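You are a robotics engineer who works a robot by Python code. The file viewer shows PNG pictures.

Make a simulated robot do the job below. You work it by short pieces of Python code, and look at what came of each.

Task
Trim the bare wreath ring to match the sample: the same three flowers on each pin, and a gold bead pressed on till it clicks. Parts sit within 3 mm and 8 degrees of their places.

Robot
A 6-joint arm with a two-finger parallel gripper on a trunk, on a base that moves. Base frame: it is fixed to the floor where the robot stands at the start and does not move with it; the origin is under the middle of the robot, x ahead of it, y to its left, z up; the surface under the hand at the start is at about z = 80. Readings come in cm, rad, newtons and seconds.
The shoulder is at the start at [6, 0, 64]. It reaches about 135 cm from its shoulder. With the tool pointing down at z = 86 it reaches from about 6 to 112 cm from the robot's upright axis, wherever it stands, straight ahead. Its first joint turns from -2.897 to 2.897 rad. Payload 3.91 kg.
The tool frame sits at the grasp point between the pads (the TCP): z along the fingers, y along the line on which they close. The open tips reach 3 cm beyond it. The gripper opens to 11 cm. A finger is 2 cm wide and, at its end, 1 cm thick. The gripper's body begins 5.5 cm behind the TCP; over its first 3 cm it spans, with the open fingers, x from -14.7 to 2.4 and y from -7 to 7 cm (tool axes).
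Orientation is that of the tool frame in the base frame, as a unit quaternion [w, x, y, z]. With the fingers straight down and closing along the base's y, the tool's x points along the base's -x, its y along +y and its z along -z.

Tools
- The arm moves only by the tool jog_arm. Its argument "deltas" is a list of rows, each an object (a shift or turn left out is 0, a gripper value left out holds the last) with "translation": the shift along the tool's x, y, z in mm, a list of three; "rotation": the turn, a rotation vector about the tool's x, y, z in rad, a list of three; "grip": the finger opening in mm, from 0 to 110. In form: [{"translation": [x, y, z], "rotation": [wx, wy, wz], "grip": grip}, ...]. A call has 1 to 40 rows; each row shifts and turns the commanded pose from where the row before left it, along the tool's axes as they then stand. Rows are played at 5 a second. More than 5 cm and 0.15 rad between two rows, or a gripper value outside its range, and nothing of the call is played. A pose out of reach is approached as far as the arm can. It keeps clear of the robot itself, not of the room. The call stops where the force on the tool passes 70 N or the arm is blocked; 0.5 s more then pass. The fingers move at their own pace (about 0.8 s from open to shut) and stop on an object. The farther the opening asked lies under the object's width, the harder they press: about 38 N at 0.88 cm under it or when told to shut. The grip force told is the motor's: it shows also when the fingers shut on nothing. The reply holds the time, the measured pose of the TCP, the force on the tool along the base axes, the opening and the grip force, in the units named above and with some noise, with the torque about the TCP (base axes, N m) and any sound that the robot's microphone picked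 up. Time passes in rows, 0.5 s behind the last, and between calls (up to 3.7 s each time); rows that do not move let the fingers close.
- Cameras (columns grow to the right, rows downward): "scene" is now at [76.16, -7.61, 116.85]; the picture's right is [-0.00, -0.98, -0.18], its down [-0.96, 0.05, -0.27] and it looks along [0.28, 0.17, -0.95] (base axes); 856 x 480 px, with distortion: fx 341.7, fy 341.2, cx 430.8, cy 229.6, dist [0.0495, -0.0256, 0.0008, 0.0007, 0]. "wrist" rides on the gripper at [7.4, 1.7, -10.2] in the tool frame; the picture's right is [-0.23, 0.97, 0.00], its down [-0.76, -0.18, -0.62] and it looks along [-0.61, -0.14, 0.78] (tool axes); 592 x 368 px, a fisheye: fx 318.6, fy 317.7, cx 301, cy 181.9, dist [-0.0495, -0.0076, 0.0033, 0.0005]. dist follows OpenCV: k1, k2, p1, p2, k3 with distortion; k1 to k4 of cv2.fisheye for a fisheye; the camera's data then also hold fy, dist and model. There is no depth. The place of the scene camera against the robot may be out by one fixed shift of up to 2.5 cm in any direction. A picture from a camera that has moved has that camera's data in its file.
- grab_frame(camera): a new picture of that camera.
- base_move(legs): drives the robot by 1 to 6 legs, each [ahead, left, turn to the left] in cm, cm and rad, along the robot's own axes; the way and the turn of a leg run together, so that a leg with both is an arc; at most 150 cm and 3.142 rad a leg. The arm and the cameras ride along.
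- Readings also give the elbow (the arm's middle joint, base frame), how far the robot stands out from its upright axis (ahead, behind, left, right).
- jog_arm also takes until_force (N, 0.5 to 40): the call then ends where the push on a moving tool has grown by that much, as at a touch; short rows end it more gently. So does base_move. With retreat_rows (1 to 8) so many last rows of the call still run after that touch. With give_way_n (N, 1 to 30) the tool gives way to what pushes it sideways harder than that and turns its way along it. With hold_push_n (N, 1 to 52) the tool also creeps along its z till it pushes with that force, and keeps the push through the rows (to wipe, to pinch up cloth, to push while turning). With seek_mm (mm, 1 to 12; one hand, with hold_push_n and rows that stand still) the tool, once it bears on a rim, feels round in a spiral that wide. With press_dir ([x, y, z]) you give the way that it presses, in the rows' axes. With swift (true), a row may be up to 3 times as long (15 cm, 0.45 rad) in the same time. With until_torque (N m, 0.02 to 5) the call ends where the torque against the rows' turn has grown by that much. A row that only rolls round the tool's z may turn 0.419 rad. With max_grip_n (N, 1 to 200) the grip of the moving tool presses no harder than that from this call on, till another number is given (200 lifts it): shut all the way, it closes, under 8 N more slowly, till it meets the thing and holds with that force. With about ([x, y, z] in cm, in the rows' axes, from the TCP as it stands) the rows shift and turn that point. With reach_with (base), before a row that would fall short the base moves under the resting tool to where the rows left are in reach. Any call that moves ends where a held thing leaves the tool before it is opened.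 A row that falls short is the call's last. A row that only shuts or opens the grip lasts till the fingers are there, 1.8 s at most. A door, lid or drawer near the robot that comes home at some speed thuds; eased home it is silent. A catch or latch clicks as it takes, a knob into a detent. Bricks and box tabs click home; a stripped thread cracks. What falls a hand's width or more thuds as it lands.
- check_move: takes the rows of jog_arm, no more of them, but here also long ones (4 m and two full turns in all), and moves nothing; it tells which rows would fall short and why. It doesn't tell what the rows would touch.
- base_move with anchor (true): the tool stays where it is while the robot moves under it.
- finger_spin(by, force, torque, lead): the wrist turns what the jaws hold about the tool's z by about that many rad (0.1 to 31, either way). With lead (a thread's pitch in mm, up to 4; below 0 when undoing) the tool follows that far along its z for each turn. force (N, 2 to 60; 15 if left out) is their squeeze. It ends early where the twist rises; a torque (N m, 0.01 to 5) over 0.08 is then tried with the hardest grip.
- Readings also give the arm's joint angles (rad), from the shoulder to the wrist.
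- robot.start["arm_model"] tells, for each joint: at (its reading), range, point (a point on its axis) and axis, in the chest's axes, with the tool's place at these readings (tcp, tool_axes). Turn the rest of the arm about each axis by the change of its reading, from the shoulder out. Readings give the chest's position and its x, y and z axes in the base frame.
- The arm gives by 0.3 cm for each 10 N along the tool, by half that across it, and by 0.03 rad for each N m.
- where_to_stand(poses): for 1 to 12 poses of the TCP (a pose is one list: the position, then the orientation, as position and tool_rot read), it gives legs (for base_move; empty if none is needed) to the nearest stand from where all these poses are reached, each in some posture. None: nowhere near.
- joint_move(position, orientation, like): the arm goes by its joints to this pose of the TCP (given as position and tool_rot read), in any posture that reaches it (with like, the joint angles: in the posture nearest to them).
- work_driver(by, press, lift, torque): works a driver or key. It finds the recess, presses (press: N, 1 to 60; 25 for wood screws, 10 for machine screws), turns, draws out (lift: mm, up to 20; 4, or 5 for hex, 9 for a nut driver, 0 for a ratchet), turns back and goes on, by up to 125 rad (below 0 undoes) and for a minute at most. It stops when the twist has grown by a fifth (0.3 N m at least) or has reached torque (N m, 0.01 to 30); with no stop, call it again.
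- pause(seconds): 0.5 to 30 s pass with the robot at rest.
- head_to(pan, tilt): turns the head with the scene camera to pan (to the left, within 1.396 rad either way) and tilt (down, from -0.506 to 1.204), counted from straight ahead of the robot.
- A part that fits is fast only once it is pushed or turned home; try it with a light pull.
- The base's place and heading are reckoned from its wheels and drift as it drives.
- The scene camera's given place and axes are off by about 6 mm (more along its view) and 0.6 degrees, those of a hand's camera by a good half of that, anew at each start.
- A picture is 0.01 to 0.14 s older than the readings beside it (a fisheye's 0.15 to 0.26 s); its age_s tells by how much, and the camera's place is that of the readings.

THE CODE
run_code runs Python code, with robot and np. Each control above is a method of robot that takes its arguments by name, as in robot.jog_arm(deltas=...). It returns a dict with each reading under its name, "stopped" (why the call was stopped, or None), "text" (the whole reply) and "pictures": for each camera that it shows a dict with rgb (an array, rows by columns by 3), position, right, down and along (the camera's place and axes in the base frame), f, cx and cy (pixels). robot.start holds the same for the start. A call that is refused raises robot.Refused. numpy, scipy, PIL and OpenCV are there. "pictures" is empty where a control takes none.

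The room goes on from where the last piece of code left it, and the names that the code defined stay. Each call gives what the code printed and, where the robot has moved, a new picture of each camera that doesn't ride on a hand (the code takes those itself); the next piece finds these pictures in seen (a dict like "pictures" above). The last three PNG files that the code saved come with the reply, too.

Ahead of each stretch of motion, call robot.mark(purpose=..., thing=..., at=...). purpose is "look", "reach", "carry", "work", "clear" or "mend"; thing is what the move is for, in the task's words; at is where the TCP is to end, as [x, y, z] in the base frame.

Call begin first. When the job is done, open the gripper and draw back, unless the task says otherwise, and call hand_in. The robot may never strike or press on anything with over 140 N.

Request:
begin()

```text
The code runs in /workdir/runs/start0.
time: 0.0
position: [61.92, -9.54, 114.53]
tool_rot: [0.0, 0.0, 1.0, 0.0]
contact_force: [-0.7, 0.3, 1.2]
ft_torque: [0.0, 0.02, 0.0]
grip_width: 11.0
grasp_force: 0.1
joint angles: [0.169, -0.031, 0.0, 1.468, 0.0, 1.703, -0.169]
elbow: [8.65, -0.58, 123.73]
robot x, y, heading: [0.34, -0.12, 0.003]
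stands out: [76.8, 30.5, 30.5, 30.5]
chest position: [6.13, -0.04, 63.89]
chest axes: [[1.0, 0.0, -0.0028], [0.0, 1.0, 0.0003], [0.0028, -0.0003, 1.0]]
head pan, tilt: [0.18, -0.279]
at 0 s; pictures: scene
```

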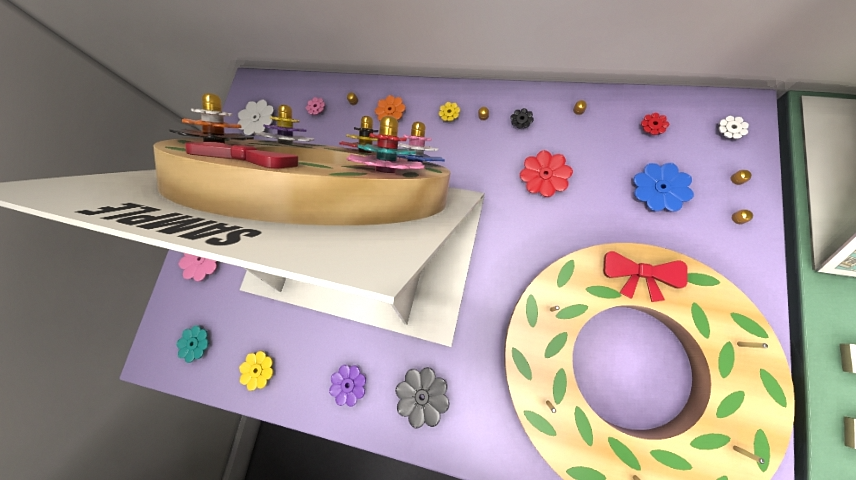

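```python
import json
from PIL import Image
def brief(d,ind=0):
    for k,v in d.items():
        if isinstance(v,dict):
            print(' '*ind+k+':'); brief(v,ind+2)
        elif isinstance(v,np.ndarray) and v.size>30: print(' '*ind+k,v.shape)
        else: print(' '*ind+k,v)
brief(robot.start)
print([m for m in dir(robot) if not m.startswith('_')])
w=robot.grab_frame(camera='wrist')
brief(w)
```

```text
stopped None
text time: 0.0
position: [61.92, -9.54, 114.53]
tool_rot: [0.0, 0.0, 1.0, 0.0]
contact_force: [-0.7, 0.3, 1.2]
ft_torque: [0.0, 0.02, 0.0]
grip_width: 11.0
grasp_force: 0.1
joint angles: [0.169, -0.031, 0.0, 1.468, 0.0, 1.703, -0.169]
elbow: [8.65, -0.58, 123.73]
robot x, y, heading: [0.34, -0.12, 0.003]
stands out: [76.8, 30.5, 30.5, 30.5]
chest position: [6.13, -0.04, 63.89]
chest axes: [[1.0, 0.0, -0.0028], [0.0, 1.0, 0.0003], [0.0028, -0.0003, 1.0]]
head pan, tilt: [0.18, -0.279]
time 0.0
position [61.92, -9.54, 114.53]
tool_rot [0.0, 0.0, 1.0, 0.0]
contact_force [-0.7, 0.3, 1.2]
ft_torque [0.0, 0.02, 0.0]
grip_width 11.0
grasp_force 0.1
joint angles [0.169, -0.031, 0.0, 1.468, 0.0, 1.703, -0.169]
elbow [8.65, -0.58, 123.73]
robot x, y, heading [0.34, -0.12, 0.003]
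stands out [76.8, 30.5, 30.5, 30.5]
chest position [6.13, -0.04, 63.89]
chest axes [[1.0, 0.0, -0.0028], [0.0, 1.0, 0.0003], [0.0028, -0.0003, 1.0]]
head pan, tilt [0.18, -0.279]
pictures:
  scene:
    position [ 76.16  -7.61 116.85]
    right [-1.000e-04 -9.840e-01 -1.783e-01]
    down [-0.9614  0.0491 -0.2706]
    along [ 0.275   0.1714 -0.946 ]
    f 341.7
    cx 430.8
    cy 229.6
    fy 341.2
    dist [ 0.0495 -0.0256  0.0008  0.0007  0.    ]
    model radial
    age_s 0.087
    rgb (480, 856, 3)
  wrist:
    position [ 54.57  -7.84 124.77]
    right [ 2.259e-01  9.742e-01 -8.000e-04]
    down [ 0.7623 -0.1763  0.6228]
    along [ 0.6066 -0.1413 -0.7824]
    f 318.6
    cx 301.0
    cy 181.9
    fy 317.7
    dist [-0.0495 -0.0076  0.0033  0.0005]
    model fisheye
    age_s 0.239
    rgb (368, 592, 3)
arm_model:
  at [0.16965, -0.03142, 0.0, 1.46712, 0.00035, 1.70379, -0.16965]
  range [[-2.86234, 2.86234], [-1.46608, 2.05949], [0.0, 0.0], [0.03491, 2.56563], [-2.86234, 2.86234], [-2.00713, 2.00713], [-3.00197, 3.00197]]
  point [[-0.14, 0.02, -14.93], [-0.18, 0.02, 0.07], [-0.78, 0.12, 17.84], [2.38, -0.43, 59.47], [18.84, -3.25, 66.46], [55.17, -9.48, 71.57], [55.21, -9.48, 64.57]]
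  axis [[0.0028, -0.0003, -1.0], [0.1689, 0.9856, 0.0002], [0.0, 0.0, 0.0], [0.1689, 0.9856, 0.0002], [0.9763, -0.1673, 0.1374], [0.1688, 0.9856, 0.0005], [0.0048, -0.0004, -1.0]]
  slides [False, False, False, False, False, False, False]
  tcp [55.27, -9.48, 51.07]
  tool_axes [[-1.0, 0.0, -0.0048], [0.0, 1.0, -0.0004], [0.0048, -0.0004, -1.0]]
['Refused', 'start']
stopped None
text taken
taken 
pictures:
  wrist:
    position [ 54.57  -7.84 124.77]
    right [ 2.259e-01  9.742e-01 -8.000e-04]
    down [ 0.7623 -0.1763  0.6228]
    along [ 0.6066 -0.1413 -0.7824]
    f 318.6
    cx 301.0
    cy 181.9
    fy 317.7
    dist [-0.0495 -0.0076  0.0033  0.0005]
    model fisheye
    age_s 0.239
    rgb (368, 592, 3)
at 0 s; pictures: none, as the robot has not moved
```

```python
import cv2, os
def save(p,name,s=2,box=None):
    im=Image.fromarray(p['rgb'] if isinstance(p,dict) else p)
    if box: im=im.crop(box)
    im=im.resize((int(im.width*s),int(im.height*s)),Image.LANCZOS); im.save(name)
S0=robot.grab_frame(camera='scene')['pictures']['scene']
W0=w['pictures']['wrist']
save(S0,'s0.png',2); save(W0,'w0.png',3); save(S0,'s0c.png',5,(140,70,480,240))
print(os.getcwd())
```

```text
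/workdir/runs/start0
at 0 s; pictures: s0.png, w0.png, s0c.png
```

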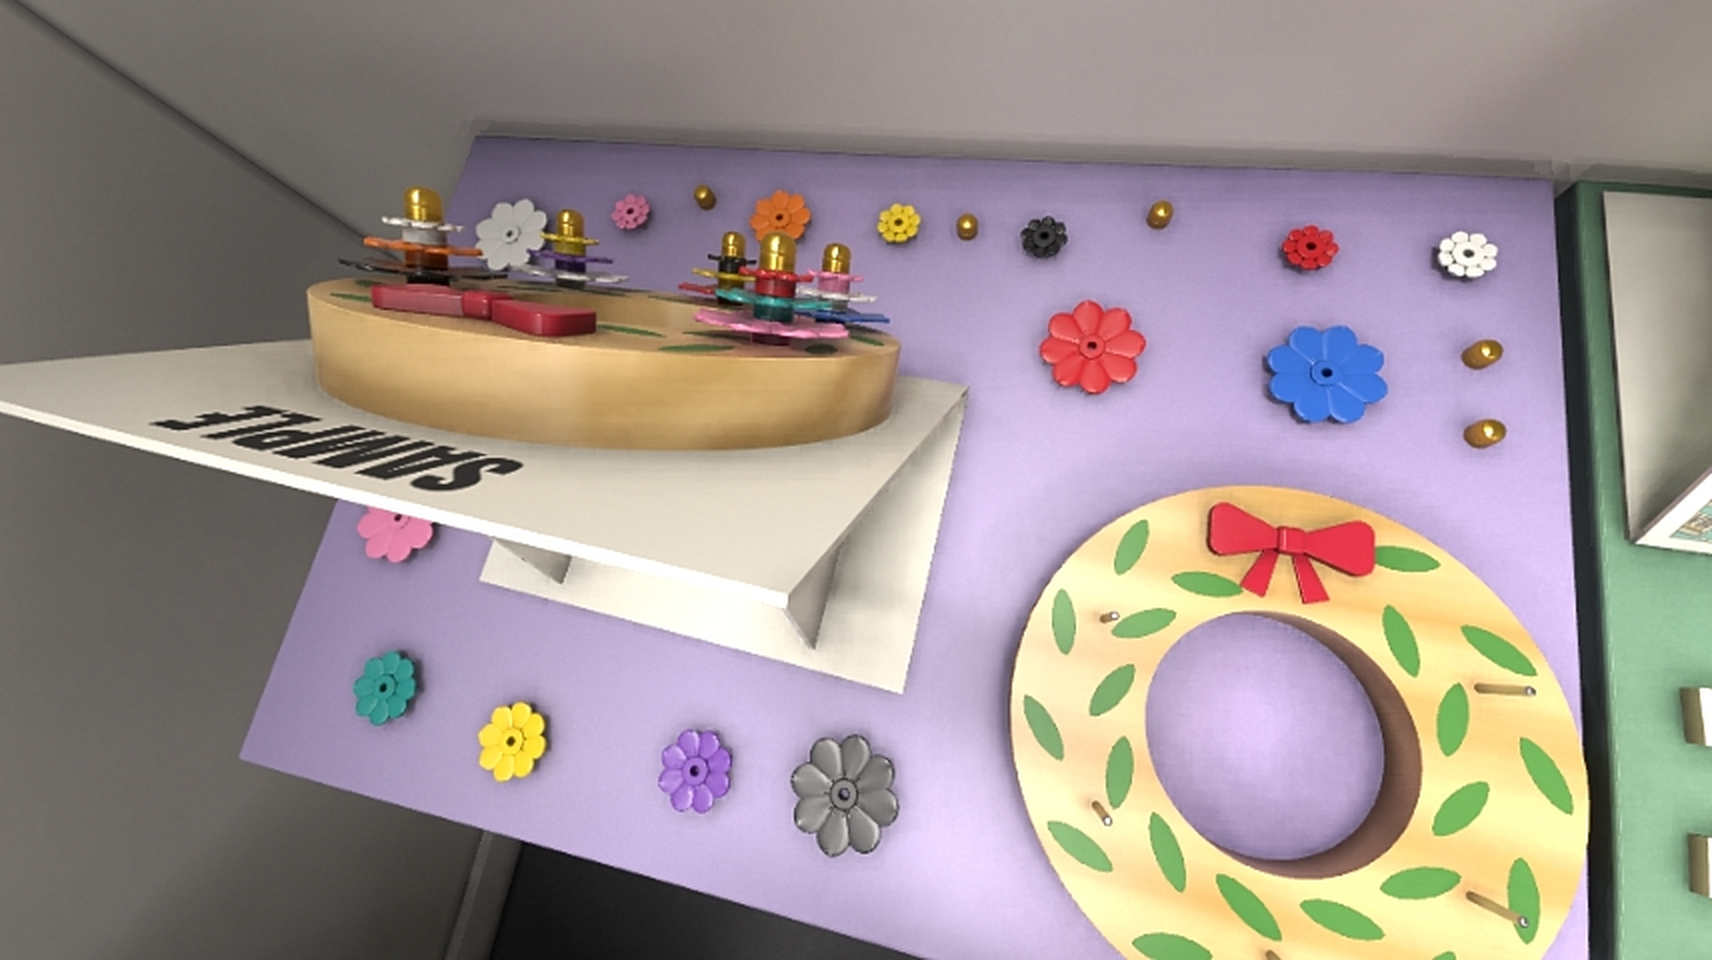

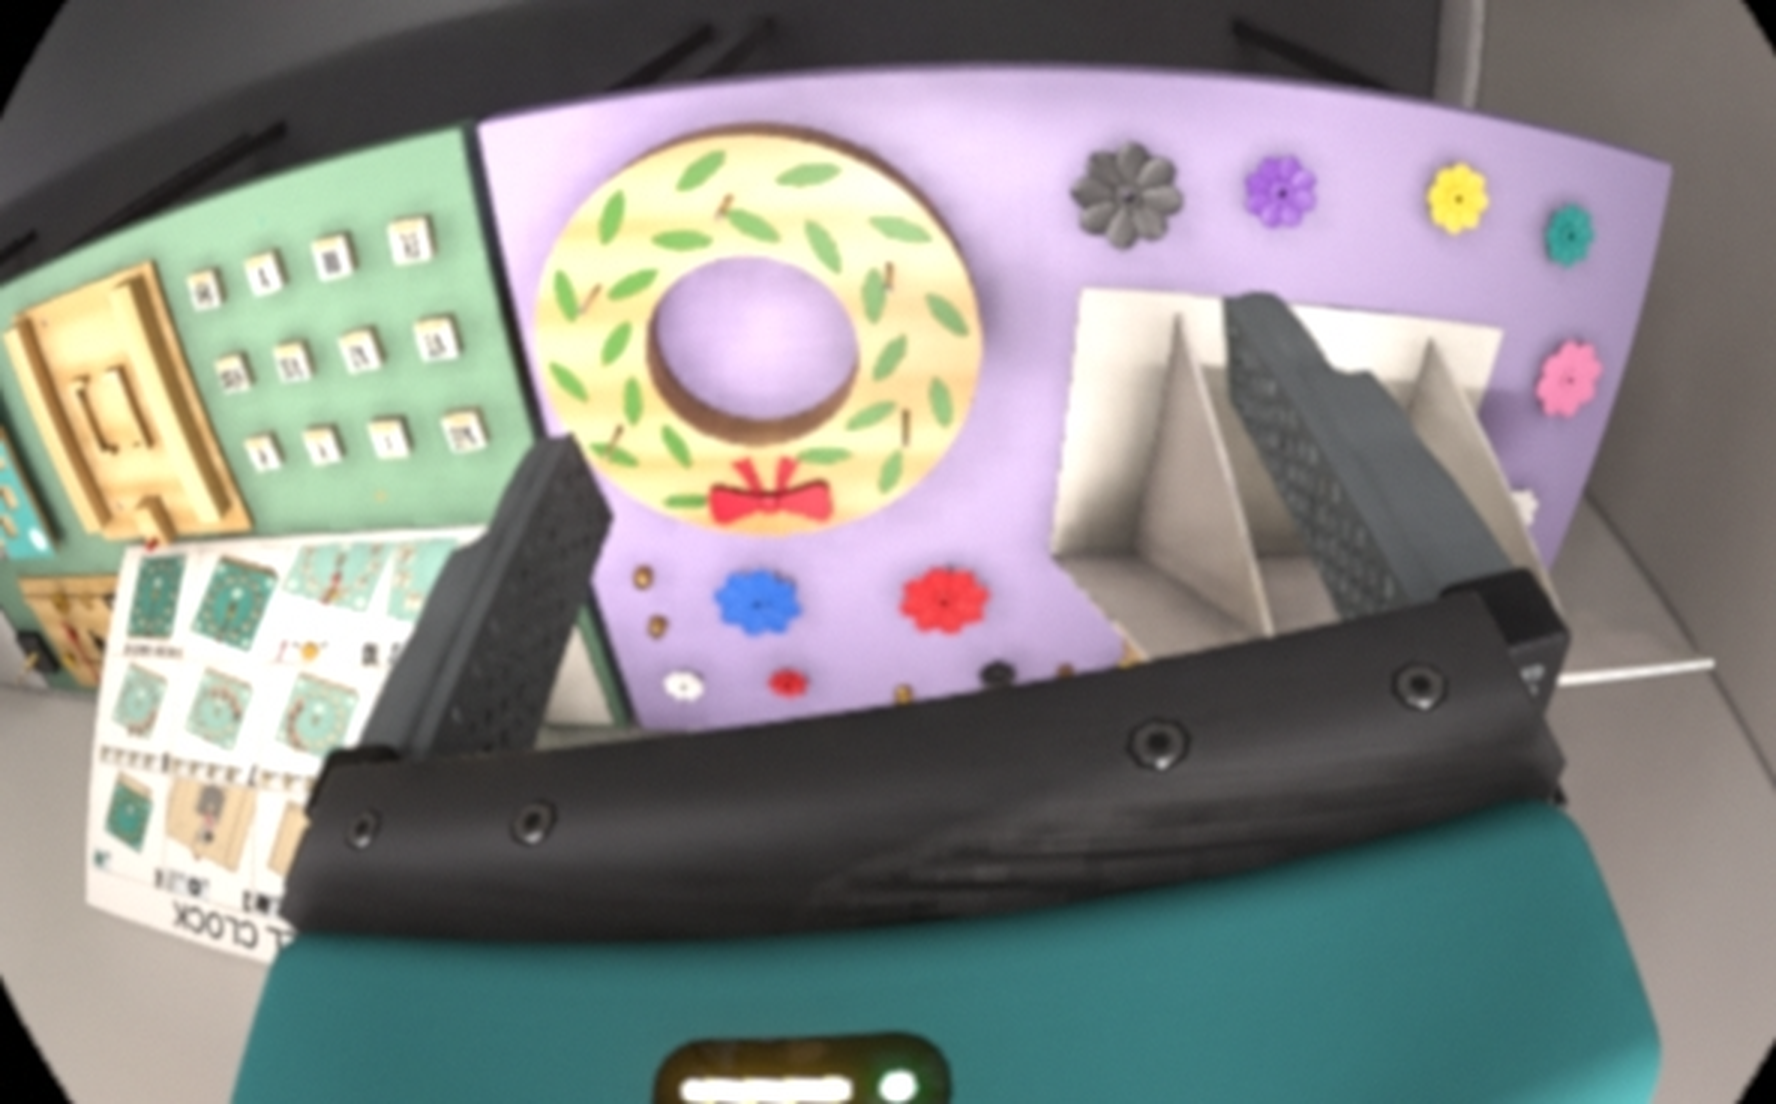

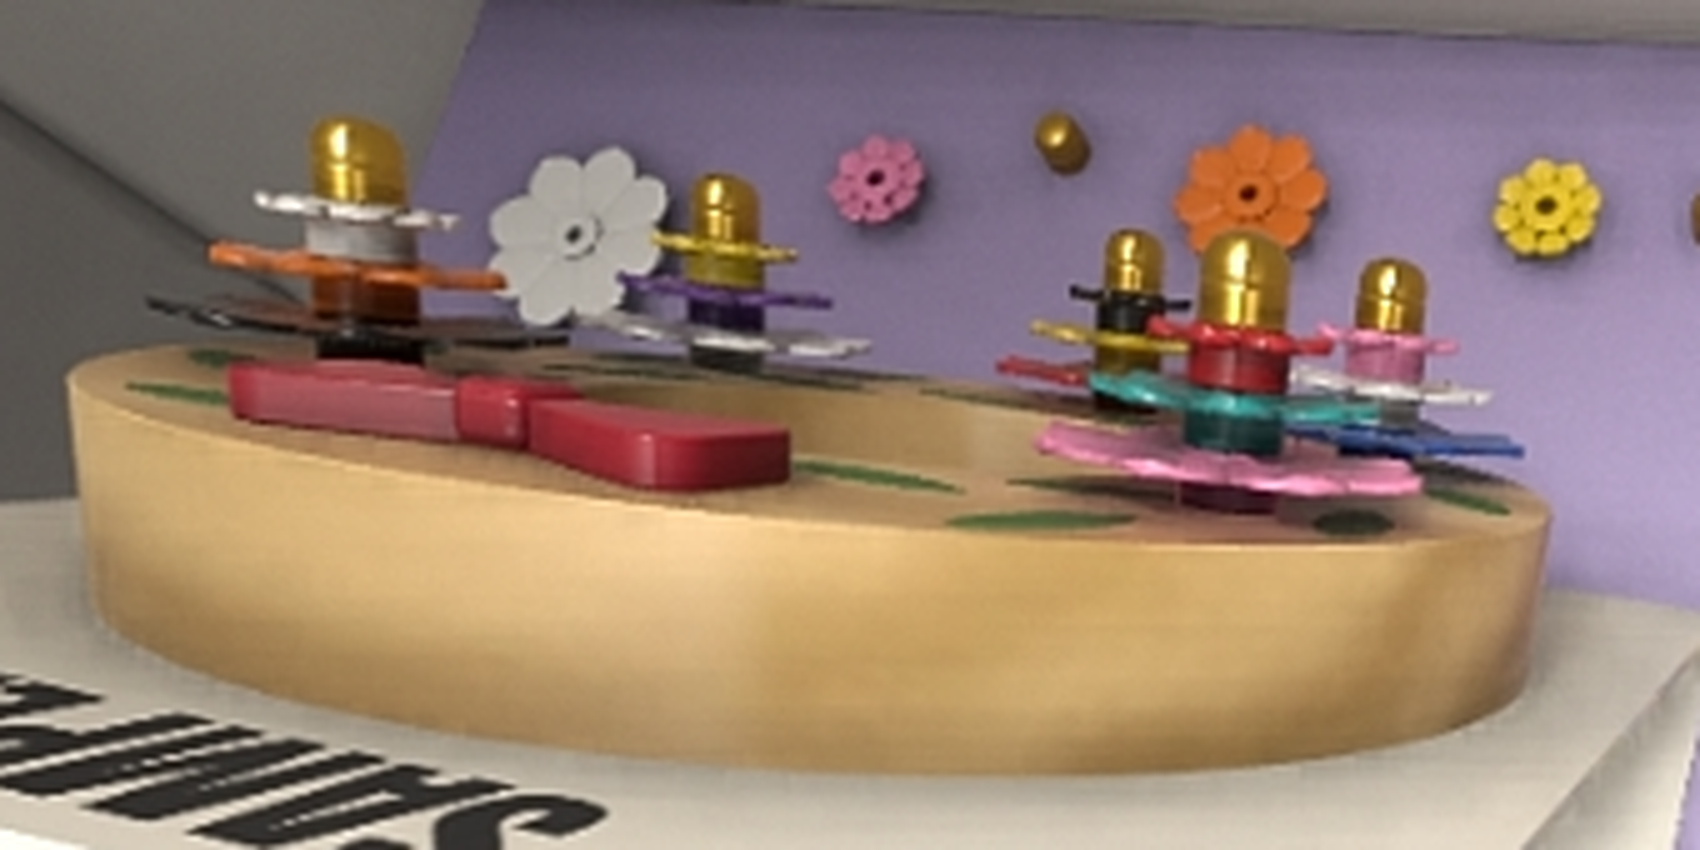

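```python
from scipy.spatial.transform import Rotation as Rot
from scipy.optimize import least_squares
np.set_printoptions(precision=3,suppress=True,linewidth=160)
def Kof(p): return np.array([[p['f'],0,p['cx']],[0,p['fy'],p['cy']],[0,0,1.]])
def Rof(p):
    M=np.array([p['right'],p['down'],p['along']],float).T
    u,s,vt=np.linalg.svd(M); return u@vt
def camrays(p,uv):
    uv=np.asarray(uv,float).reshape(-1,1,2)
    if p['model']=='fisheye': n=cv2.fisheye.undistortPoints(uv,Kof(p),np.array(p['dist'],float))
    else: n=cv2.undistortPointsIter(uv,Kof(p),np.array(p['dist'],float),None,None,(3,50,1e-9))
    n=n.reshape(-1,2); d=np.c_[n,np.ones(len(n))]
    return d/np.linalg.norm(d,axis=1,keepdims=True)
def rays(p,uv): return camrays(p,uv)@Rof(p).T
def onz(p,uv,z):
    d=rays(p,uv); o=np.array(p['position']); t=(z-o[2])/d[:,2]
    return (o+d*t[:,None]).squeeze()
def projc(p,Pc):
    Pc=np.asarray(Pc,float).reshape(-1,3); k=p['dist']
    if p['model']=='fisheye':
        r=np.hypot(Pc[:,0],Pc[:,1]); th=np.arctan2(r,Pc[:,2]); td=th*(1+k[0]*th**2+k[1]*th**4+k[2]*th**6+k[3]*th**8)
        s=td/np.maximum(r,1e-9); x=Pc[:,0]*s; y=Pc[:,1]*s
    else:
        a=Pc[:,0]/Pc[:,2]; b=Pc[:,1]/Pc[:,2]; r2=a*a+b*b; f=1+k[0]*r2+k[1]*r2**2+k[4]*r2**3
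        x=a*f+2*k[2]*a*b+k[3]*(r2+2*a*a); y=b*f+k[2]*(r2+2*b*b)+2*k[3]*a*b
    return np.c_[p['f']*x+p['cx'],p['fy']*y+p['cy']]
def proj(p,P):
    P=np.asarray(P,float).reshape(-1,3)
    return projc(p,(P-np.array(p['position']))@Rof(p))
def tri(obs):
    A=np.zeros((3,3));b=np.zeros(3)
    for p,uv in obs:
        d=rays(p,uv)[0]; M=np.eye(3)-np.outer(d,d); A+=M; b+=M@np.array(p['position'])
    X=np.linalg.solve(A,b)
    return X,[np.round(proj(p,X)[0]-uv,1) for p,uv in obs]
pairs={'grayL':((843,794),(1128,196)),'purpleM':((695,771),(1281,192)),'yellowM':((512,741),(1458,198)),'tealM':((383,688),(1569,235)),'pinkL':((397,518),(1569,379)),
'redL':((1092,346),(944,601)),'blueL':((1326,373),(759,603)),'redS':((1310,246),(788,684)),'whiteS':((1468,254),(684,687)),'blackS':((1044,236),(997,674)),
'tabNL':((240,757),(1671,166)),'baseNR':((903,693),(1083,289)),'baseNL':((481,580),(1502,329)),'pin1top':((1113,616),(906,412)),'pin2top':((1107,821),(890,264)),'pin4top':((1524,922),(597,287)),'pin5top':((1532,691),(622,427))}
for k,(a,b) in pairs.items():
    a=(np.array(a)+.5)/2-.5;b=(np.array(b)+.5)/3-.5
    X,e=tri([(S0,a),(W0,b)]); print(k,X,e,onz(S0,a,80.5),onz(W0,b,80.5))
```

```text
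grayL [69.822 -0.32  81.235] [array([1. , 0.1]), array([ 0.7, -0. ])] [69.695 -0.065 80.5  ] [70.066 -0.296 80.5  ]
purpleM [70.654  7.461 81.191] [array([-0.5, -0. ]), array([-0.3, -0. ])] [70.544  7.696 80.5  ] [70.923  7.759 80.5  ]
yellowM [71.919 18.184 80.941] [array([-1.9, -0.2]), array([-1. , -0.4])] [71.845 18.272 80.5  ] [72.169 18.663 80.5  ]
tealM [74.622 26.655 80.951] [array([-1.8, -0.3]), array([-0.9, -0.4])] [74.568 26.841 80.5  ] [74.924 27.235 80.5  ]
pinkL [84.4   27.657 81.274] [array([-2.1, -0.6]), array([-0.9, -0.6])] [84.49  28.115 80.5  ] [85.093 28.57  80.5  ]
redL [ 91.612 -13.771  82.751] [array([ 2.9, -0.6]), array([ 1.5, -0.5])] [ 92.589 -13.871  80.5  ] [ 93.664 -14.39   80.5  ]
blueL [ 89.564 -24.552  82.258] [array([ 5.4, -1.7]), array([ 2. , -1.4])] [ 90.097 -24.904  80.5  ] [ 91.255 -25.731  80.5  ]
redS [ 96.409 -24.854  82.544] [array([ 5.5, -2.4]), array([ 2. , -1.4])] [ 97.39  -25.323  80.5  ] [ 98.761 -26.212  80.5  ]
whiteS [ 95.355 -31.788  82.338] [array([ 7.5, -3.5]), array([ 2.1, -2. ])] [ 96.056 -32.341  80.5  ] [ 97.602 -33.515  80.5  ]
blackS [ 98.004 -11.72   83.269] [array([ 2.3, -0.5]), array([ 1.2, -0.4])] [ 99.771 -11.801  80.5  ] [100.949 -12.232  80.5  ]
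tabNL [70.677 36.947 79.555] [array([-2.8, -0.4]), array([-1.1, -0.7])] [70.783 35.423 80.5  ] [70.472 36.372 80.5  ]
baseNR [74.402 -3.268 81.153] [array([0.7, 0. ]), array([ 0.5, -0. ])] [74.372 -3.116 80.5  ] [74.692 -3.271 80.5  ]
baseNL [80.613 21.993 80.547] [array([-2.4, -0.5]), array([-1.2, -0.6])] [80.548 21.708 80.5  ] [80.788 22.328 80.5  ]
pin1top [ 77.913 -13.089  83.952] [array([ 1.2, -0.1]), array([ 0.6, -0.2])] [ 78.089 -13.554  80.5  ] [ 79.903 -13.64   80.5  ]
pin2top [ 69.823 -11.937  84.501] [array([1.5, 0. ]), array([ 0.8, -0.3])] [ 69.036 -12.338  80.5  ] [ 71.35  -12.475  80.5  ]
pin4top [ 67.229 -25.535  84.839] [array([-1.,  0.]), array([-0.3,  0.2])] [ 66.021 -28.036  80.5  ] [ 68.585 -27.392  80.5  ]
pin5top [ 74.997 -27.47   84.635] [array([-3.4,  0.5]), array([-1. ,  0.8])] [ 74.893 -30.288  80.5  ] [ 76.993 -29.247  80.5  ]
at 0 s; pictures: none, as the robot has not moved
```

```python
import copy
def adj(p,dp,dr):
    q=dict(p); R=Rot.from_rotvec(dr).as_matrix()@Rof(p)
    q['position']=np.array(p['position'])+dp; q['right'],q['down'],q['along']=R.T; return q
names=list(pairs)
A=np.array([(np.array(pairs[k][0])+.5)/2-.5 for k in names]);B=np.array([(np.array(pairs[k][1])+.5)/3-.5 for k in names])
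X0=np.array([tri([(S0,a),(W0,b)])[0] for a,b in zip(A,B)])
def res(x):
    s=adj(S0,x[:3],x[3:6]); ww=adj(W0,np.zeros(3),x[6:9]); X=x[9:].reshape(-1,3)
    r=[(proj(s,X)-A).ravel()/0.4,(proj(ww,X)-B).ravel()/0.5,x[:3]/1.5,x[3:6]/0.008,x[6:9]/0.005]
    r.append((X[:10,2]-X[:10,2].mean())/0.05); r.append([(X[:10,2].mean()-80.7)/0.3,(X[10,2]-X[:10,2].mean()+0.7)/0.2])
    r.append((X[13:,2]-X[13:,2].mean())/0.05)
    return np.concatenate(r)
o=least_squares(res,np.r_[np.zeros(9),X0.ravel()]); x=o.x
print(x[:9],o.cost); 
for k,X in zip(names,x[9:].reshape(-1,3)): print(k,X)
S0a=adj(S0,x[:3],x[3:6]); W0a=adj(W0,np.zeros(3),x[6:9])
h=lambda a:(np.array(a)+.5)/2-.5
t3=lambda a:(np.array(a)+.5)/3-.5
for k,a in {'tabFL':(476,137),'tabFR':(1552,180),'tabR':(1589,950),'tabN':(900,944),'boardBR':(967,388),'lgrayL':(511,233),'pinkS':(630,212),'orangeM':(779,217),'yellowS':(898,222),'b1':(704,196),'b2':(967,226),'b3':(1160,214),'b4':(1482,354),'b5':(1485,433)}.items(): print(k,onz(S0a,h(a),80 if k[0] in 't' or k[1]=='o' else 80.7))
print('whiteM',onz(W0a,t3((1505,505)),80.7),'boardBR',onz(W0a,t3((1053,553)),80.2))
print('baseboard',onz(S0a,h([(487,835),(455,955)]),8),onz(S0a,h([(520,845),(493,955)]),0))
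print('corner rays',rays(S0a,h([(10,3),(355,228)])),rays(W0a,t3([(1592,500),(1770,780)])))
print('wall base wrist',onz(W0a,t3([(1440,5),(1438,95)]),0))
save(W0,'w0c.png',6,(330,60,592,260))
```

```text
[-1.819 -0.379 -0.064  0.021 -0.036 -0.003  0.011  0.015  0.001] 83.45589557783589
grayL [69.27   0.248 80.688]
purpleM [70.116  8.081 80.686]
yellowM [71.417 18.856 80.674]
tealM [74.172 27.674 80.684]
pinkL [84.308 29.26  80.692]
redL [ 92.197 -13.608  80.688]
blueL [ 89.544 -24.559  80.697]
redS [ 96.955 -25.112  80.687]
whiteS [ 95.5   -32.032  80.695]
blackS [ 99.604 -11.568  80.674]
tabNL [70.236 37.704 79.678]
baseNR [73.891 -2.745 80.548]
baseNL [80.349 23.167 79.956]
pin1top [ 77.19  -12.625  84.251]
pin2top [ 69.198 -11.495  84.295]
pin4top [ 66.591 -25.144  84.318]
pin5top [ 74.316 -27.236  84.316]
tabFL [114.955  30.321  80.   ]
tabFR [ 99.755 -37.204  80.   ]
tabR [ 64.633 -29.527  80.   ]
tabN [63.13  -2.319 80.   ]
boardBR [90.56  -6.646 80.   ]
lgrayL [104.953  25.002  80.7  ]
pinkS [105.436  15.862  80.7  ]
orangeM [103.473   5.012  80.7  ]
yellowS [101.931  -2.861  80.7  ]
b1 [105.946  10.445  80.7  ]
b2 [101.     -7.109  80.7  ]
b3 [100.127 -17.995  80.7  ]
b4 [ 89.887 -31.309  80.7  ]
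b5 [ 85.851 -30.48   80.7  ]
whiteM [93.429 24.832 80.7  ] boardBR [90.513 -6.692 80.2  ]
baseboard [[51.863 74.489  8.   ]
 [35.765 76.655  8.   ]] [[48.933 74.055  0.   ]
 [33.347 75.987 -0.   ]]
corner rays [[ 0.544  0.794 -0.272]
 [ 0.487  0.69  -0.535]] [[ 0.554  0.569 -0.608]
 [ 0.676  0.675 -0.297]]
wall base wrist [[71.176 66.932  0.   ]
 [85.35  65.197 -0.   ]]
at 0 s; pictures: w0c.png
```

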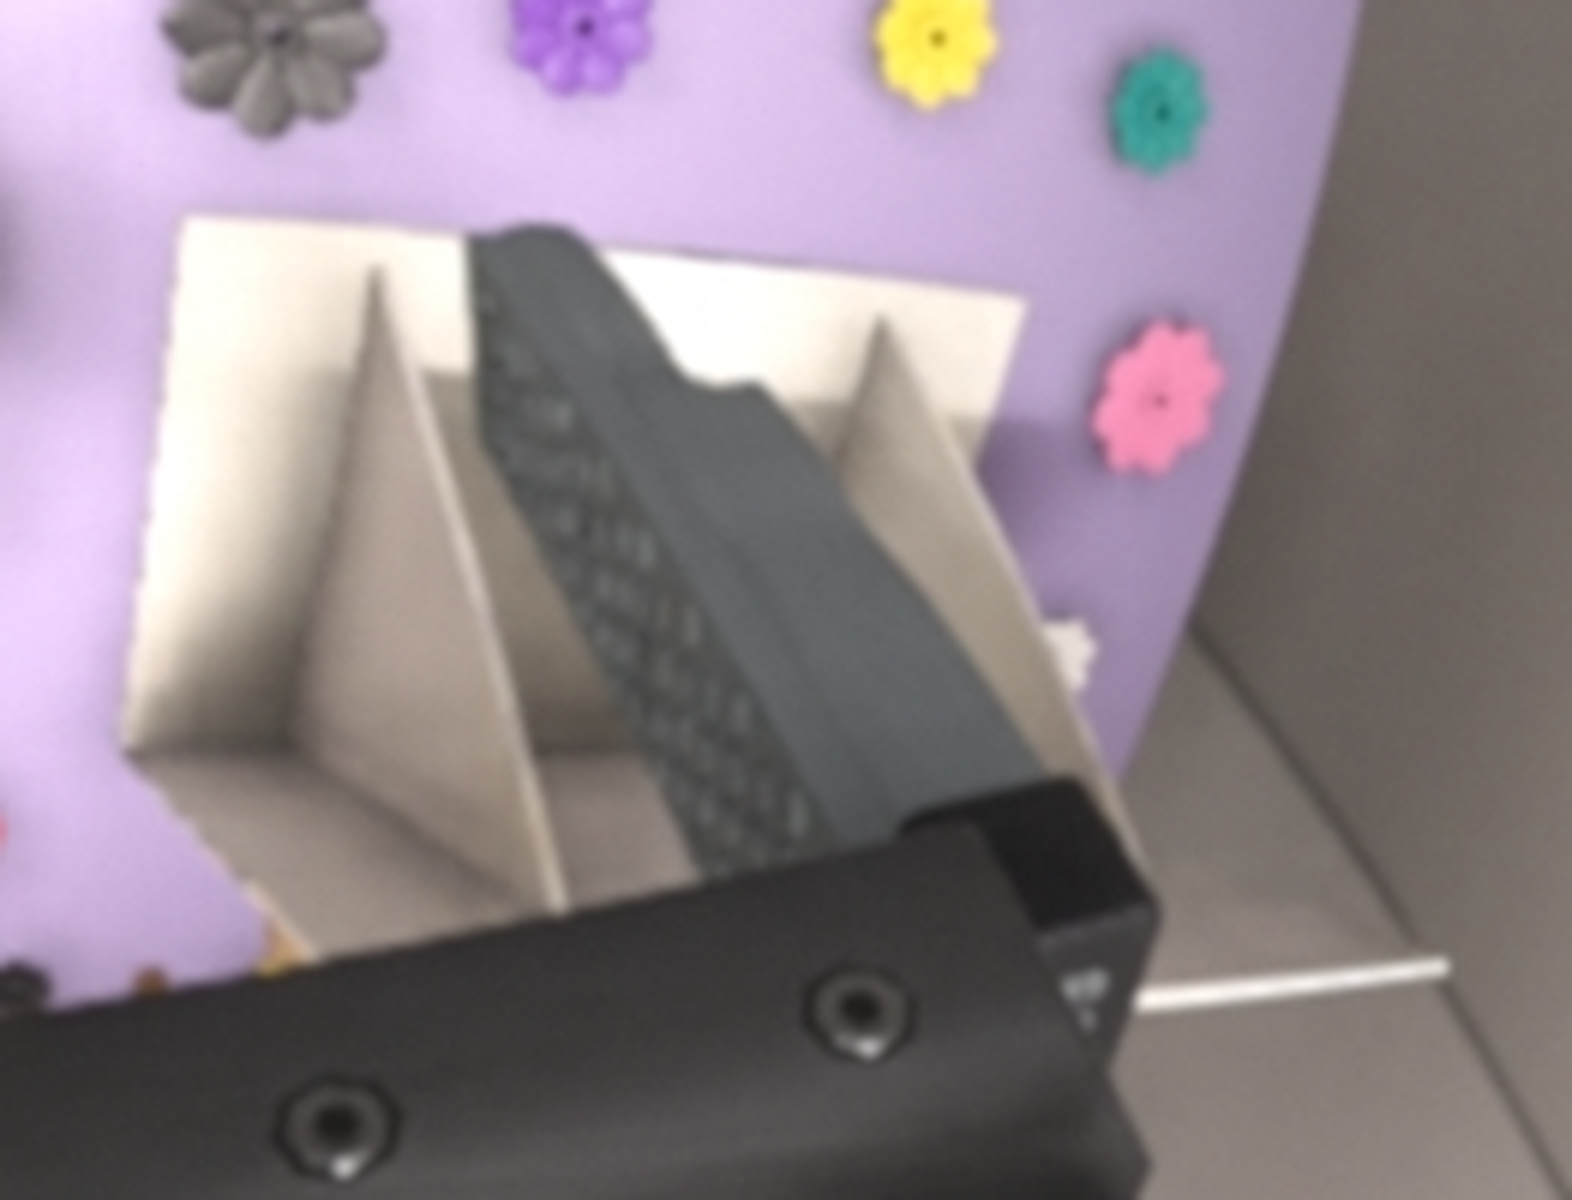

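```python
def avg(cam,n=6):
    ps=[robot.grab_frame(camera=cam)['pictures'][cam] for _ in range(n)]
    q=dict(ps[-1]); q['f32']=np.mean([p['rgb'].astype(np.float32) for p in ps],0); q['rgb']=np.clip(q['f32']+.5,0,255).astype(np.uint8)
    for k in ('position','right','down','along'): q[k]=np.mean([np.array(p[k],float) for p in ps],0)
    q['sd']=np.std([p['position'] for p in ps],0); return q
S0=avg('scene');W0=avg('wrist'); print(S0['sd'],W0['sd'],S0['position'],W0['position'])
def ortho(p,z,x0,x1,y0,y1,res=0.05):
    # picture up = +x, picture right = -y
    xs=np.arange(x1,x0,-res); ys=np.arange(y1,y0,-res)
    XX,YY=np.meshgrid(xs,ys,indexing='ij'); P=np.c_[XX.ravel(),YY.ravel(),np.full(XX.size,z)]
    uv=proj(p,P).astype(np.float32).reshape(len(xs),len(ys),2)
    return cv2.remap(p['rgb'],uv[...,0],uv[...,1],cv2.INTER_CUBIC)
a=ortho(S0,80.7,52,118,-42,42,0.06);b=ortho(W0,80.7,52,118,-42,42,0.06)
Image.fromarray(a).save('a.png');Image.fromarray(b).save('b.png')
r=res(x); n=len(names); print(np.c_[r[:2*n].reshape(-1,2)*.4,r[2*n:4*n].reshape(-1,2)*.5]); print(r[4*n:])
```

```text
[0. 0. 0.] [0. 0. 0.] [ 76.16  -7.61 116.85] [ 54.57  -7.84 124.77]
[[ 0.278 -0.011  0.64  -0.135]
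 [-0.226 -0.071 -0.56  -0.101]
 [-0.417 -0.026 -1.1    0.12 ]
 [ 0.007  0.017  0.025  0.043]
 [ 0.423  0.115  1.277  0.234]
 [ 0.232 -0.118  0.592 -0.453]
 [ 0.295 -0.387  0.848 -1.485]
 [ 0.134 -0.142  0.423 -0.598]
 [ 0.184 -0.379  0.643 -1.603]
 [ 0.114  0.27   0.367  0.835]
 [-0.255  0.143 -0.851  0.573]
 [ 0.129  0.006  0.305 -0.026]
 [-0.026 -0.013 -0.072 -0.028]
 [ 0.036  0.505  0.397  1.511]
 [ 0.249 -0.035  0.654 -0.197]
 [-0.113 -0.124 -0.593 -0.382]
 [-0.791  0.226 -2.947  1.318]]
[-1.212 -0.253 -0.042  2.639 -4.548 -0.418  2.189  3.018  0.279  0.025 -0.008 -0.244 -0.054  0.113  0.029  0.208  0.015  0.16  -0.244 -0.045 -1.542 -0.877
  0.001  0.463  0.413]
at 0 s; pictures: a.png, b.png
```

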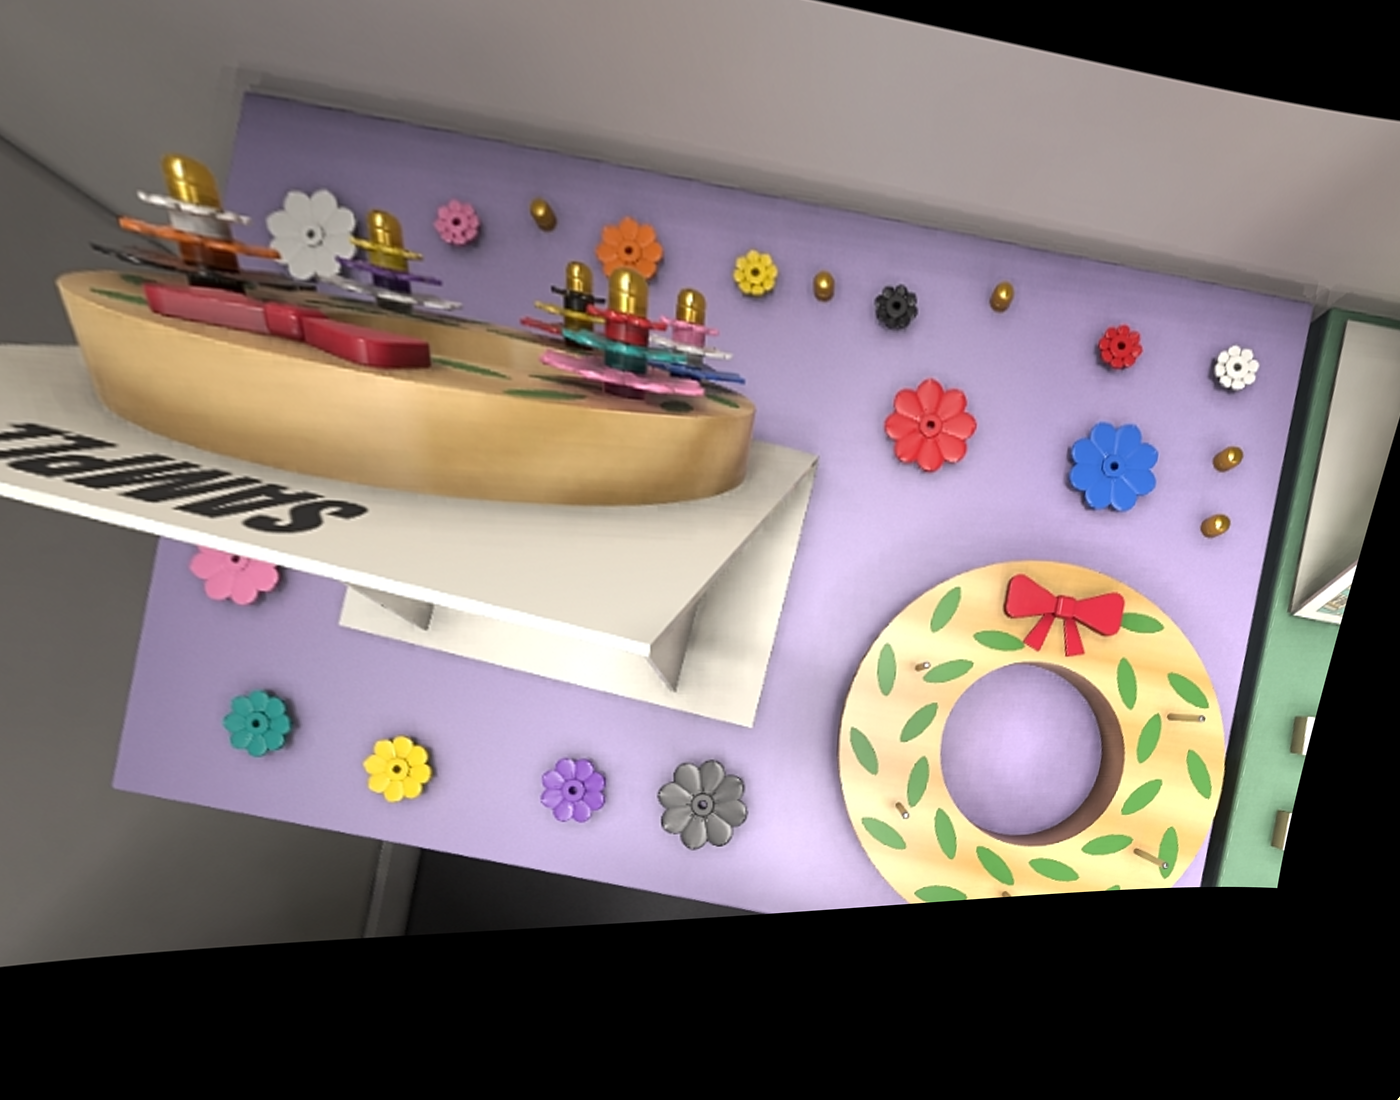

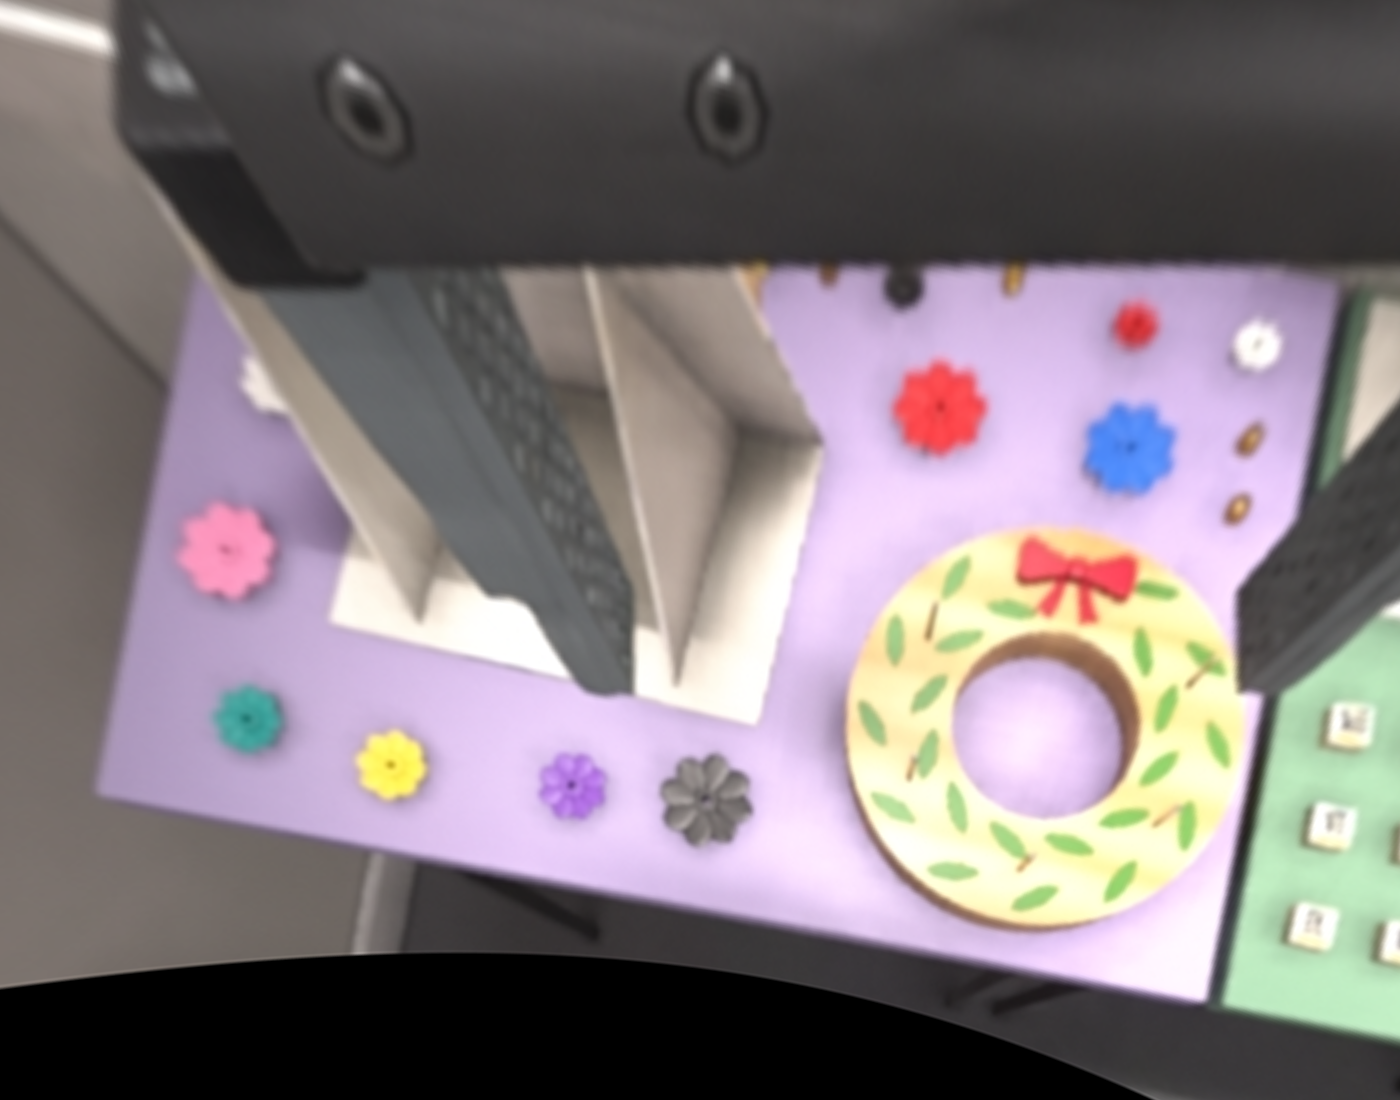

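```python
from scipy import ndimage as ndi
def leaves(p,amin=25):
    f=p['f32'] if 'f32' in p else p['rgb'].astype(np.float32)
    g=(f[...,1]-f[...,0])/(f.sum(2)/3+10)
    m=(g>0.04)&(f[...,1]>f[...,2]+25)
    lab,n=ndi.label(m); out=[]
    for i in range(1,n+1):
        mm=lab==i; a=mm.sum()
        if a<amin or a>6000: continue
        yy,xx=np.nonzero(mm)
        if xx.min()==0 or yy.min()==0 or xx.max()==m.shape[1]-1 or yy.max()==m.shape[0]-1: continue
        out.append((xx.mean(),yy.mean(),a))
    return np.array(out)
LS=leaves(S0);LW=leaves(W0)
PS=onz(S0,LS[:,:2],83);PW=onz(W0,LW[:,:2],83)
lp=[]
for i,P in enumerate(PS):
    d=np.linalg.norm(PW-P,axis=1); j=d.argmin()
    if d[j]<1.5: lp.append((i,j)); print(P,PW[j],LS[i,2],LW[j,2])
pairs.update({'pin1top':((1113,616),(906,445)),'pin2top':((1107,821),(887,293)),'pin4top':((1524,922),(580,315)),'pin5top':((1532,691),(605,457))})
A=np.array([h(pairs[k][0]) for k in names]+[LS[i,:2] for i,j in lp]);B=np.array([t3(pairs[k][1]) for k in names]+[LW[j,:2] for i,j in lp])
X0=np.array([tri([(S0,a),(W0,b)])[0] for a,b in zip(A,B)])
def res(x):
    s=adj(S0,x[:3],x[3:6]); ww=adj(W0,np.zeros(3),x[6:9]); X=x[9:].reshape(-1,3)
    r=[(proj(s,X)-A).ravel()/0.4,(proj(ww,X)-B).ravel()/0.5,x[:3]/1.5,x[3:6]/0.008,x[6:9]/0.005]
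    r.append((X[:10,2]-X[:10,2].mean())/0.05); r.append([(X[:10,2].mean()-80.7)/0.3,(X[10,2]-X[:10,2].mean()+0.7)/0.2])
    r.append((X[13:17,2]-X[13:17,2].mean())/0.05); r.append((X[17:,2]-X[17:,2].mean())/0.02)
    return np.concatenate(r)
o=least_squares(res,np.r_[np.zeros(9),X0.ravel()],loss='soft_l1'); x=o.x
print(x[:9],o.cost); 
for k,X in zip(names+['leaf']*3,x[9:].reshape(-1,3)): print(k,X)
S0a=adj(S0,x[:3],x[3:6]); W0a=adj(W0,np.zeros(3),x[6:9])
for k,a in {'tabFL':(476,137),'tabFR':(1552,180),'tabR':(1589,950),'tabN':(900,944),'boardBR':(967,388),'lgrayL':(511,233),'pinkS':(630,212),'orangeM':(779,217),'yellowS':(898,222),'b1':(704,196),'b2':(967,226),'b3':(1160,214),'b4':(1482,354),'b5':(1485,433)}.items(): print(k,onz(S0a,h(a),80 if k[0] in 't' or k[1]=='o' else 80.7))
print('whiteM',onz(W0a,t3((1505,505)),80.7),'boardBR',onz(W0a,t3((1053,553)),80.2))
print('baseboard',onz(S0a,h([(520,845),(493,955)]),0),onz(W0a,t3([(1440,5),(1438,95)]),0))
print('corner rays',rays(S0a,h([(10,3),(355,228)])),rays(W0a,t3([(1592,500),(1770,780)])))
print('board TL',rays(W0a,t3((1714,663))),'TR',rays(S0a,h((788,600))),rays(S0a,h((0,408))))
```

```text
[ 74.756 -12.758  83.   ] [ 75.222 -13.41   83.   ] 329.0 74.0
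[ 73.859 -25.68   83.   ] [ 74.405 -26.883  83.   ] 448.0 57.0
[73.144 -9.682 83.   ] [ 73.585 -10.196  83.   ] 323.0 73.0
[ 68.546 -10.8    83.   ] [ 68.787 -11.381  83.   ] 399.0 128.0
[ 67.468 -26.788  83.   ] [ 67.678 -28.074  83.   ] 496.0 84.0
[ 66.506 -20.362  83.   ] [ 66.696 -21.357  83.   ] 516.0 96.0
[ 0.666 -0.51   1.15   0.     0.005  0.005  0.     0.001 -0.001] 788.7507608921362
grayL [69.955 -0.39  80.711]
purpleM [70.797  7.585 80.714]
yellowM [72.079 18.444 80.709]
tealM [74.834 27.201 80.715]
pinkL [84.991 28.503 80.712]
redL [ 93.463 -14.443  80.708]
blueL [ 90.976 -25.749  80.713]
redS [ 98.422 -26.138  80.711]
whiteS [ 97.101 -33.325  80.715]
blackS [100.775 -12.292  80.706]
tabNL [70.769 36.978 79.91 ]
baseNR [74.746 -3.434 80.24 ]
baseNL [81.079 22.579 79.958]
pin1top [ 78.379 -13.327  86.113]
pin2top [ 70.429 -12.308  86.117]
pin4top [ 67.83  -26.119  86.103]
pin5top [ 75.625 -28.043  86.083]
leaf [ 75.567 -12.325  90.5  ]
leaf [ 74.886 -22.809  90.502]
leaf [74.242 -9.831 90.499]
tabFL [114.324  28.5    80.   ]
tabFR [101.455 -38.568  80.   ]
tabR [ 65.129 -31.827  80.   ]
tabN [63.486 -3.108 80.   ]
boardBR [91.705 -7.429 80.   ]
lgrayL [105.091  23.711  80.7  ]
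pinkS [105.77   14.853  80.7  ]
orangeM [104.15    4.249  80.7  ]
yellowS [102.844  -3.556  80.7  ]
b1 [106.389   9.562  80.7  ]
b2 [102.036  -7.808  80.7  ]
b3 [101.428 -18.81   80.7  ]
b4 [ 91.483 -32.811  80.7  ]
b5 [ 87.366 -32.088  80.7  ]
whiteM [94.336 24.403 80.7  ] boardBR [91.564 -7.264 80.2  ]
baseboard [[45.721 71.682  0.   ]
 [29.798 73.933  0.   ]] [[73.085 65.226  0.   ]
 [87.247 63.584  0.   ]]
corner rays [[ 0.525  0.792 -0.311]
 [ 0.459  0.682 -0.569]] [[ 0.564  0.561 -0.606]
 [ 0.682  0.67  -0.294]]
board TL [[ 0.639  0.643 -0.422]] TR [[ 0.07   0.281 -0.957]] [[ 0.211  0.872 -0.441]]
at 0 s; pictures: none, as the robot has not moved
```

```python
print(X0[17:]); print(A[17:],B[17:])
o=least_squares(res,np.r_[np.zeros(9),X0.ravel()]); x=o.x
print(x[:9],o.cost); 
for k,X in zip(names+['leaf']*6,x[9:].reshape(-1,3)): print(k,X)
S0a=adj(S0,x[:3],x[3:6]); W0a=adj(W0,np.zeros(3),x[6:9])
```

```text
[[ 72.053 -15.986  97.532]
 [ 74.58  -21.335  92.752]
 [ 73.822  -9.993  91.023]
 [ 67.252 -15.088  87.251]
 [ 69.997 -14.495  98.248]
 [ 68.714 -14.282  92.81 ]]
[[555.608 344.769]
 [725.908 359.471]
 [521.263 363.359]
 [539.436 422.521]
 [761.76  449.675]
 [670.657 459.24 ]] [[203.973 150.784]
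 [227.105 166.684]
 [313.26  134.288]
 [226.906  79.641]
 [296.036 118.714]
 [290.823  97.698]]
[-17.592  -3.586  -6.026   0.126  -0.23    0.009   0.022   0.209  -0.003] 38322.76233173496
grayL [60.02  -1.232 82.239]
purpleM [60.687  5.685 82.166]
yellowM [61.744 15.648 82.172]
tealM [64.086 24.358 82.315]
pinkL [73.384 27.126 82.578]
redL [ 79.762 -12.705  82.411]
blueL [ 77.035 -21.791  82.371]
redS [ 83.755 -22.576  82.454]
whiteS [ 82.154 -28.118  82.413]
blackS [ 86.798 -10.957  82.531]
tabNL [60.633 34.723 80.847]
baseNR [64.981 -2.259 76.283]
baseNL [69.079 18.819 83.573]
pin1top [ 66.133 -12.147  86.098]
pin2top [ 59.728 -11.291  86.218]
pin4top [ 58.019 -21.142  86.092]
pin5top [ 63.722 -23.058  86.052]
leaf [ 58.964 -11.268 108.769]
leaf [ 58.981 -12.146 108.389]
leaf [ 58.951 -11.003 108.186]
leaf [ 58.578 -11.123 108.274]
leaf [ 58.546 -12.053 108.65 ]
leaf [ 58.463 -11.762 108.302]
at 0 s; pictures: none, as the robot has not moved
```

```python
def camrays(p,uv):
    uv=np.ascontiguousarray(np.asarray(uv,float).reshape(-1,1,2))
    if p['model']=='fisheye': n=cv2.fisheye.undistortPoints(uv,Kof(p),np.array(p['dist'],float))
    else: n=cv2.undistortPointsIter(uv,Kof(p),np.array(p['dist'],float),None,None,(3,50,1e-9))
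    n=n.reshape(-1,2); d=np.c_[n,np.ones(len(n))]
    return d/np.linalg.norm(d,axis=1,keepdims=True)
PS=onz(S0,LS[:,:2],83);PW=onz(W0,LW[:,:2],83)
lp=[]
for i,P in enumerate(PS):
    d=np.linalg.norm(PW-P,axis=1); j=d.argmin()
    if d[j]<1.6: lp.append((i,j))
print(len(lp))
A=np.array([h(pairs[k][0]) for k in names]+[LS[i,:2] for i,j in lp]);B=np.array([t3(pairs[k][1]) for k in names]+[LW[j,:2] for i,j in lp])
X0=np.array([tri([(S0,a),(W0,b)])[0] for a,b in zip(A,B)])
o=least_squares(res,np.r_[np.zeros(9),X0.ravel()]); x=o.x
print(x[:9],o.cost); 
for k,X in zip(names+['leaf']*3,x[9:].reshape(-1,3)): print(k,X)
S0a=adj(S0,x[:3],x[3:6]); W0a=adj(W0,np.zeros(3),x[6:9])
for k,a in {'tabFL':(476,137),'tabFR':(1552,180),'tabR':(1589,950),'tabN':(900,944),'boardBR':(967,388),'lgrayL':(511,233),'pinkS':(630,212),'orangeM':(779,217),'yellowS':(898,222),'b1':(704,196),'b2':(967,226),'b3':(1160,214),'b4':(1482,354),'b5':(1485,433)}.items(): print(k,onz(S0a,h(a),80 if k[0] in 't' or k[1]=='o' else 80.7))
print('whiteM',onz(W0a,t3((1505,505)),80.7),'boardBR',onz(W0a,t3((1053,553)),80.2))
print('baseboard',onz(S0a,h([(520,845),(493,955)]),0),onz(W0a,t3([(1482,5),(1480,105)]),0))
# room corner
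def bearing_x(p1,d1,p2,d2):
    t=np.linalg.solve(np.c_[d1[:2],-d2[:2]],(np.array(p2)-np.array(p1))[:2]); return np.array(p1)[:2]+t[0]*d1[:2]
print('corner',bearing_x(S0a['position'],rays(S0a,h((355,228)))[0],W0a['position'],rays(W0a,t3((1592,500)))[0]))
ang=np.radians(-10.8); U=np.array([np.cos(ang),np.sin(ang),0]);V=np.array([-np.sin(ang),np.cos(ang),0])
print('uv of FL',np.array([114.3,28.5,0])@U)
```

```text
19
[ 0.87  -0.283  1.336 -0.005  0.006  0.004  0.    -0.003 -0.001] 14.616425705317756
grayL [70.13  -0.327 80.719]
purpleM [70.985  7.665 80.72 ]
yellowM [72.282 18.521 80.713]
tealM [75.048 27.246 80.719]
pinkL [85.212 28.541 80.718]
redL [ 93.746 -14.449  80.713]
blueL [ 91.259 -25.834  80.721]
redS [ 98.757 -26.233  80.717]
whiteS [ 97.444 -33.491  80.725]
blackS [101.091 -12.29   80.711]
tabNL [70.989 37.043 79.862]
baseNR [74.938 -3.37  80.292]
baseNL [81.3   22.648 79.956]
pin1top [ 78.579 -13.298  86.134]
pin2top [ 70.589 -12.268  86.145]
pin4top [ 67.946 -26.183  86.133]
pin5top [ 75.794 -28.136  86.104]
leaf [ 82.016 -14.969  82.98 ]
leaf [ 81.246 -26.464  82.977]
leaf [ 80.184 -18.097  82.979]
tabFL [114.541  28.512  80.   ]
tabFR [101.844 -38.812  80.   ]
tabR [ 65.213 -31.971  80.   ]
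tabN [63.627 -3.038 80.   ]
boardBR [91.97  -7.397 80.   ]
lgrayL [105.325  23.754  80.7  ]
pinkS [106.032  14.917  80.7  ]
orangeM [104.441   4.312  80.7  ]
yellowS [103.152  -3.512  80.7  ]
b1 [106.669   9.628  80.7  ]
b2 [102.352  -7.781  80.7  ]
b3 [101.769 -18.852  80.7  ]
b4 [ 91.781 -32.981  80.7  ]
b5 [ 87.63  -32.247  80.7  ]
whiteM [94.632 24.517 80.7  ] boardBR [91.842 -7.258 80.2  ]
baseboard [[46.002 71.216  0.   ]
 [30.11  73.469  0.   ]] [[73.32  73.119  0.   ]
 [89.471 71.528  0.   ]]
corner [122.592  59.503]
uv of FL 106.93506529259597
at 0 s; pictures: none, as the robot has not moved
```

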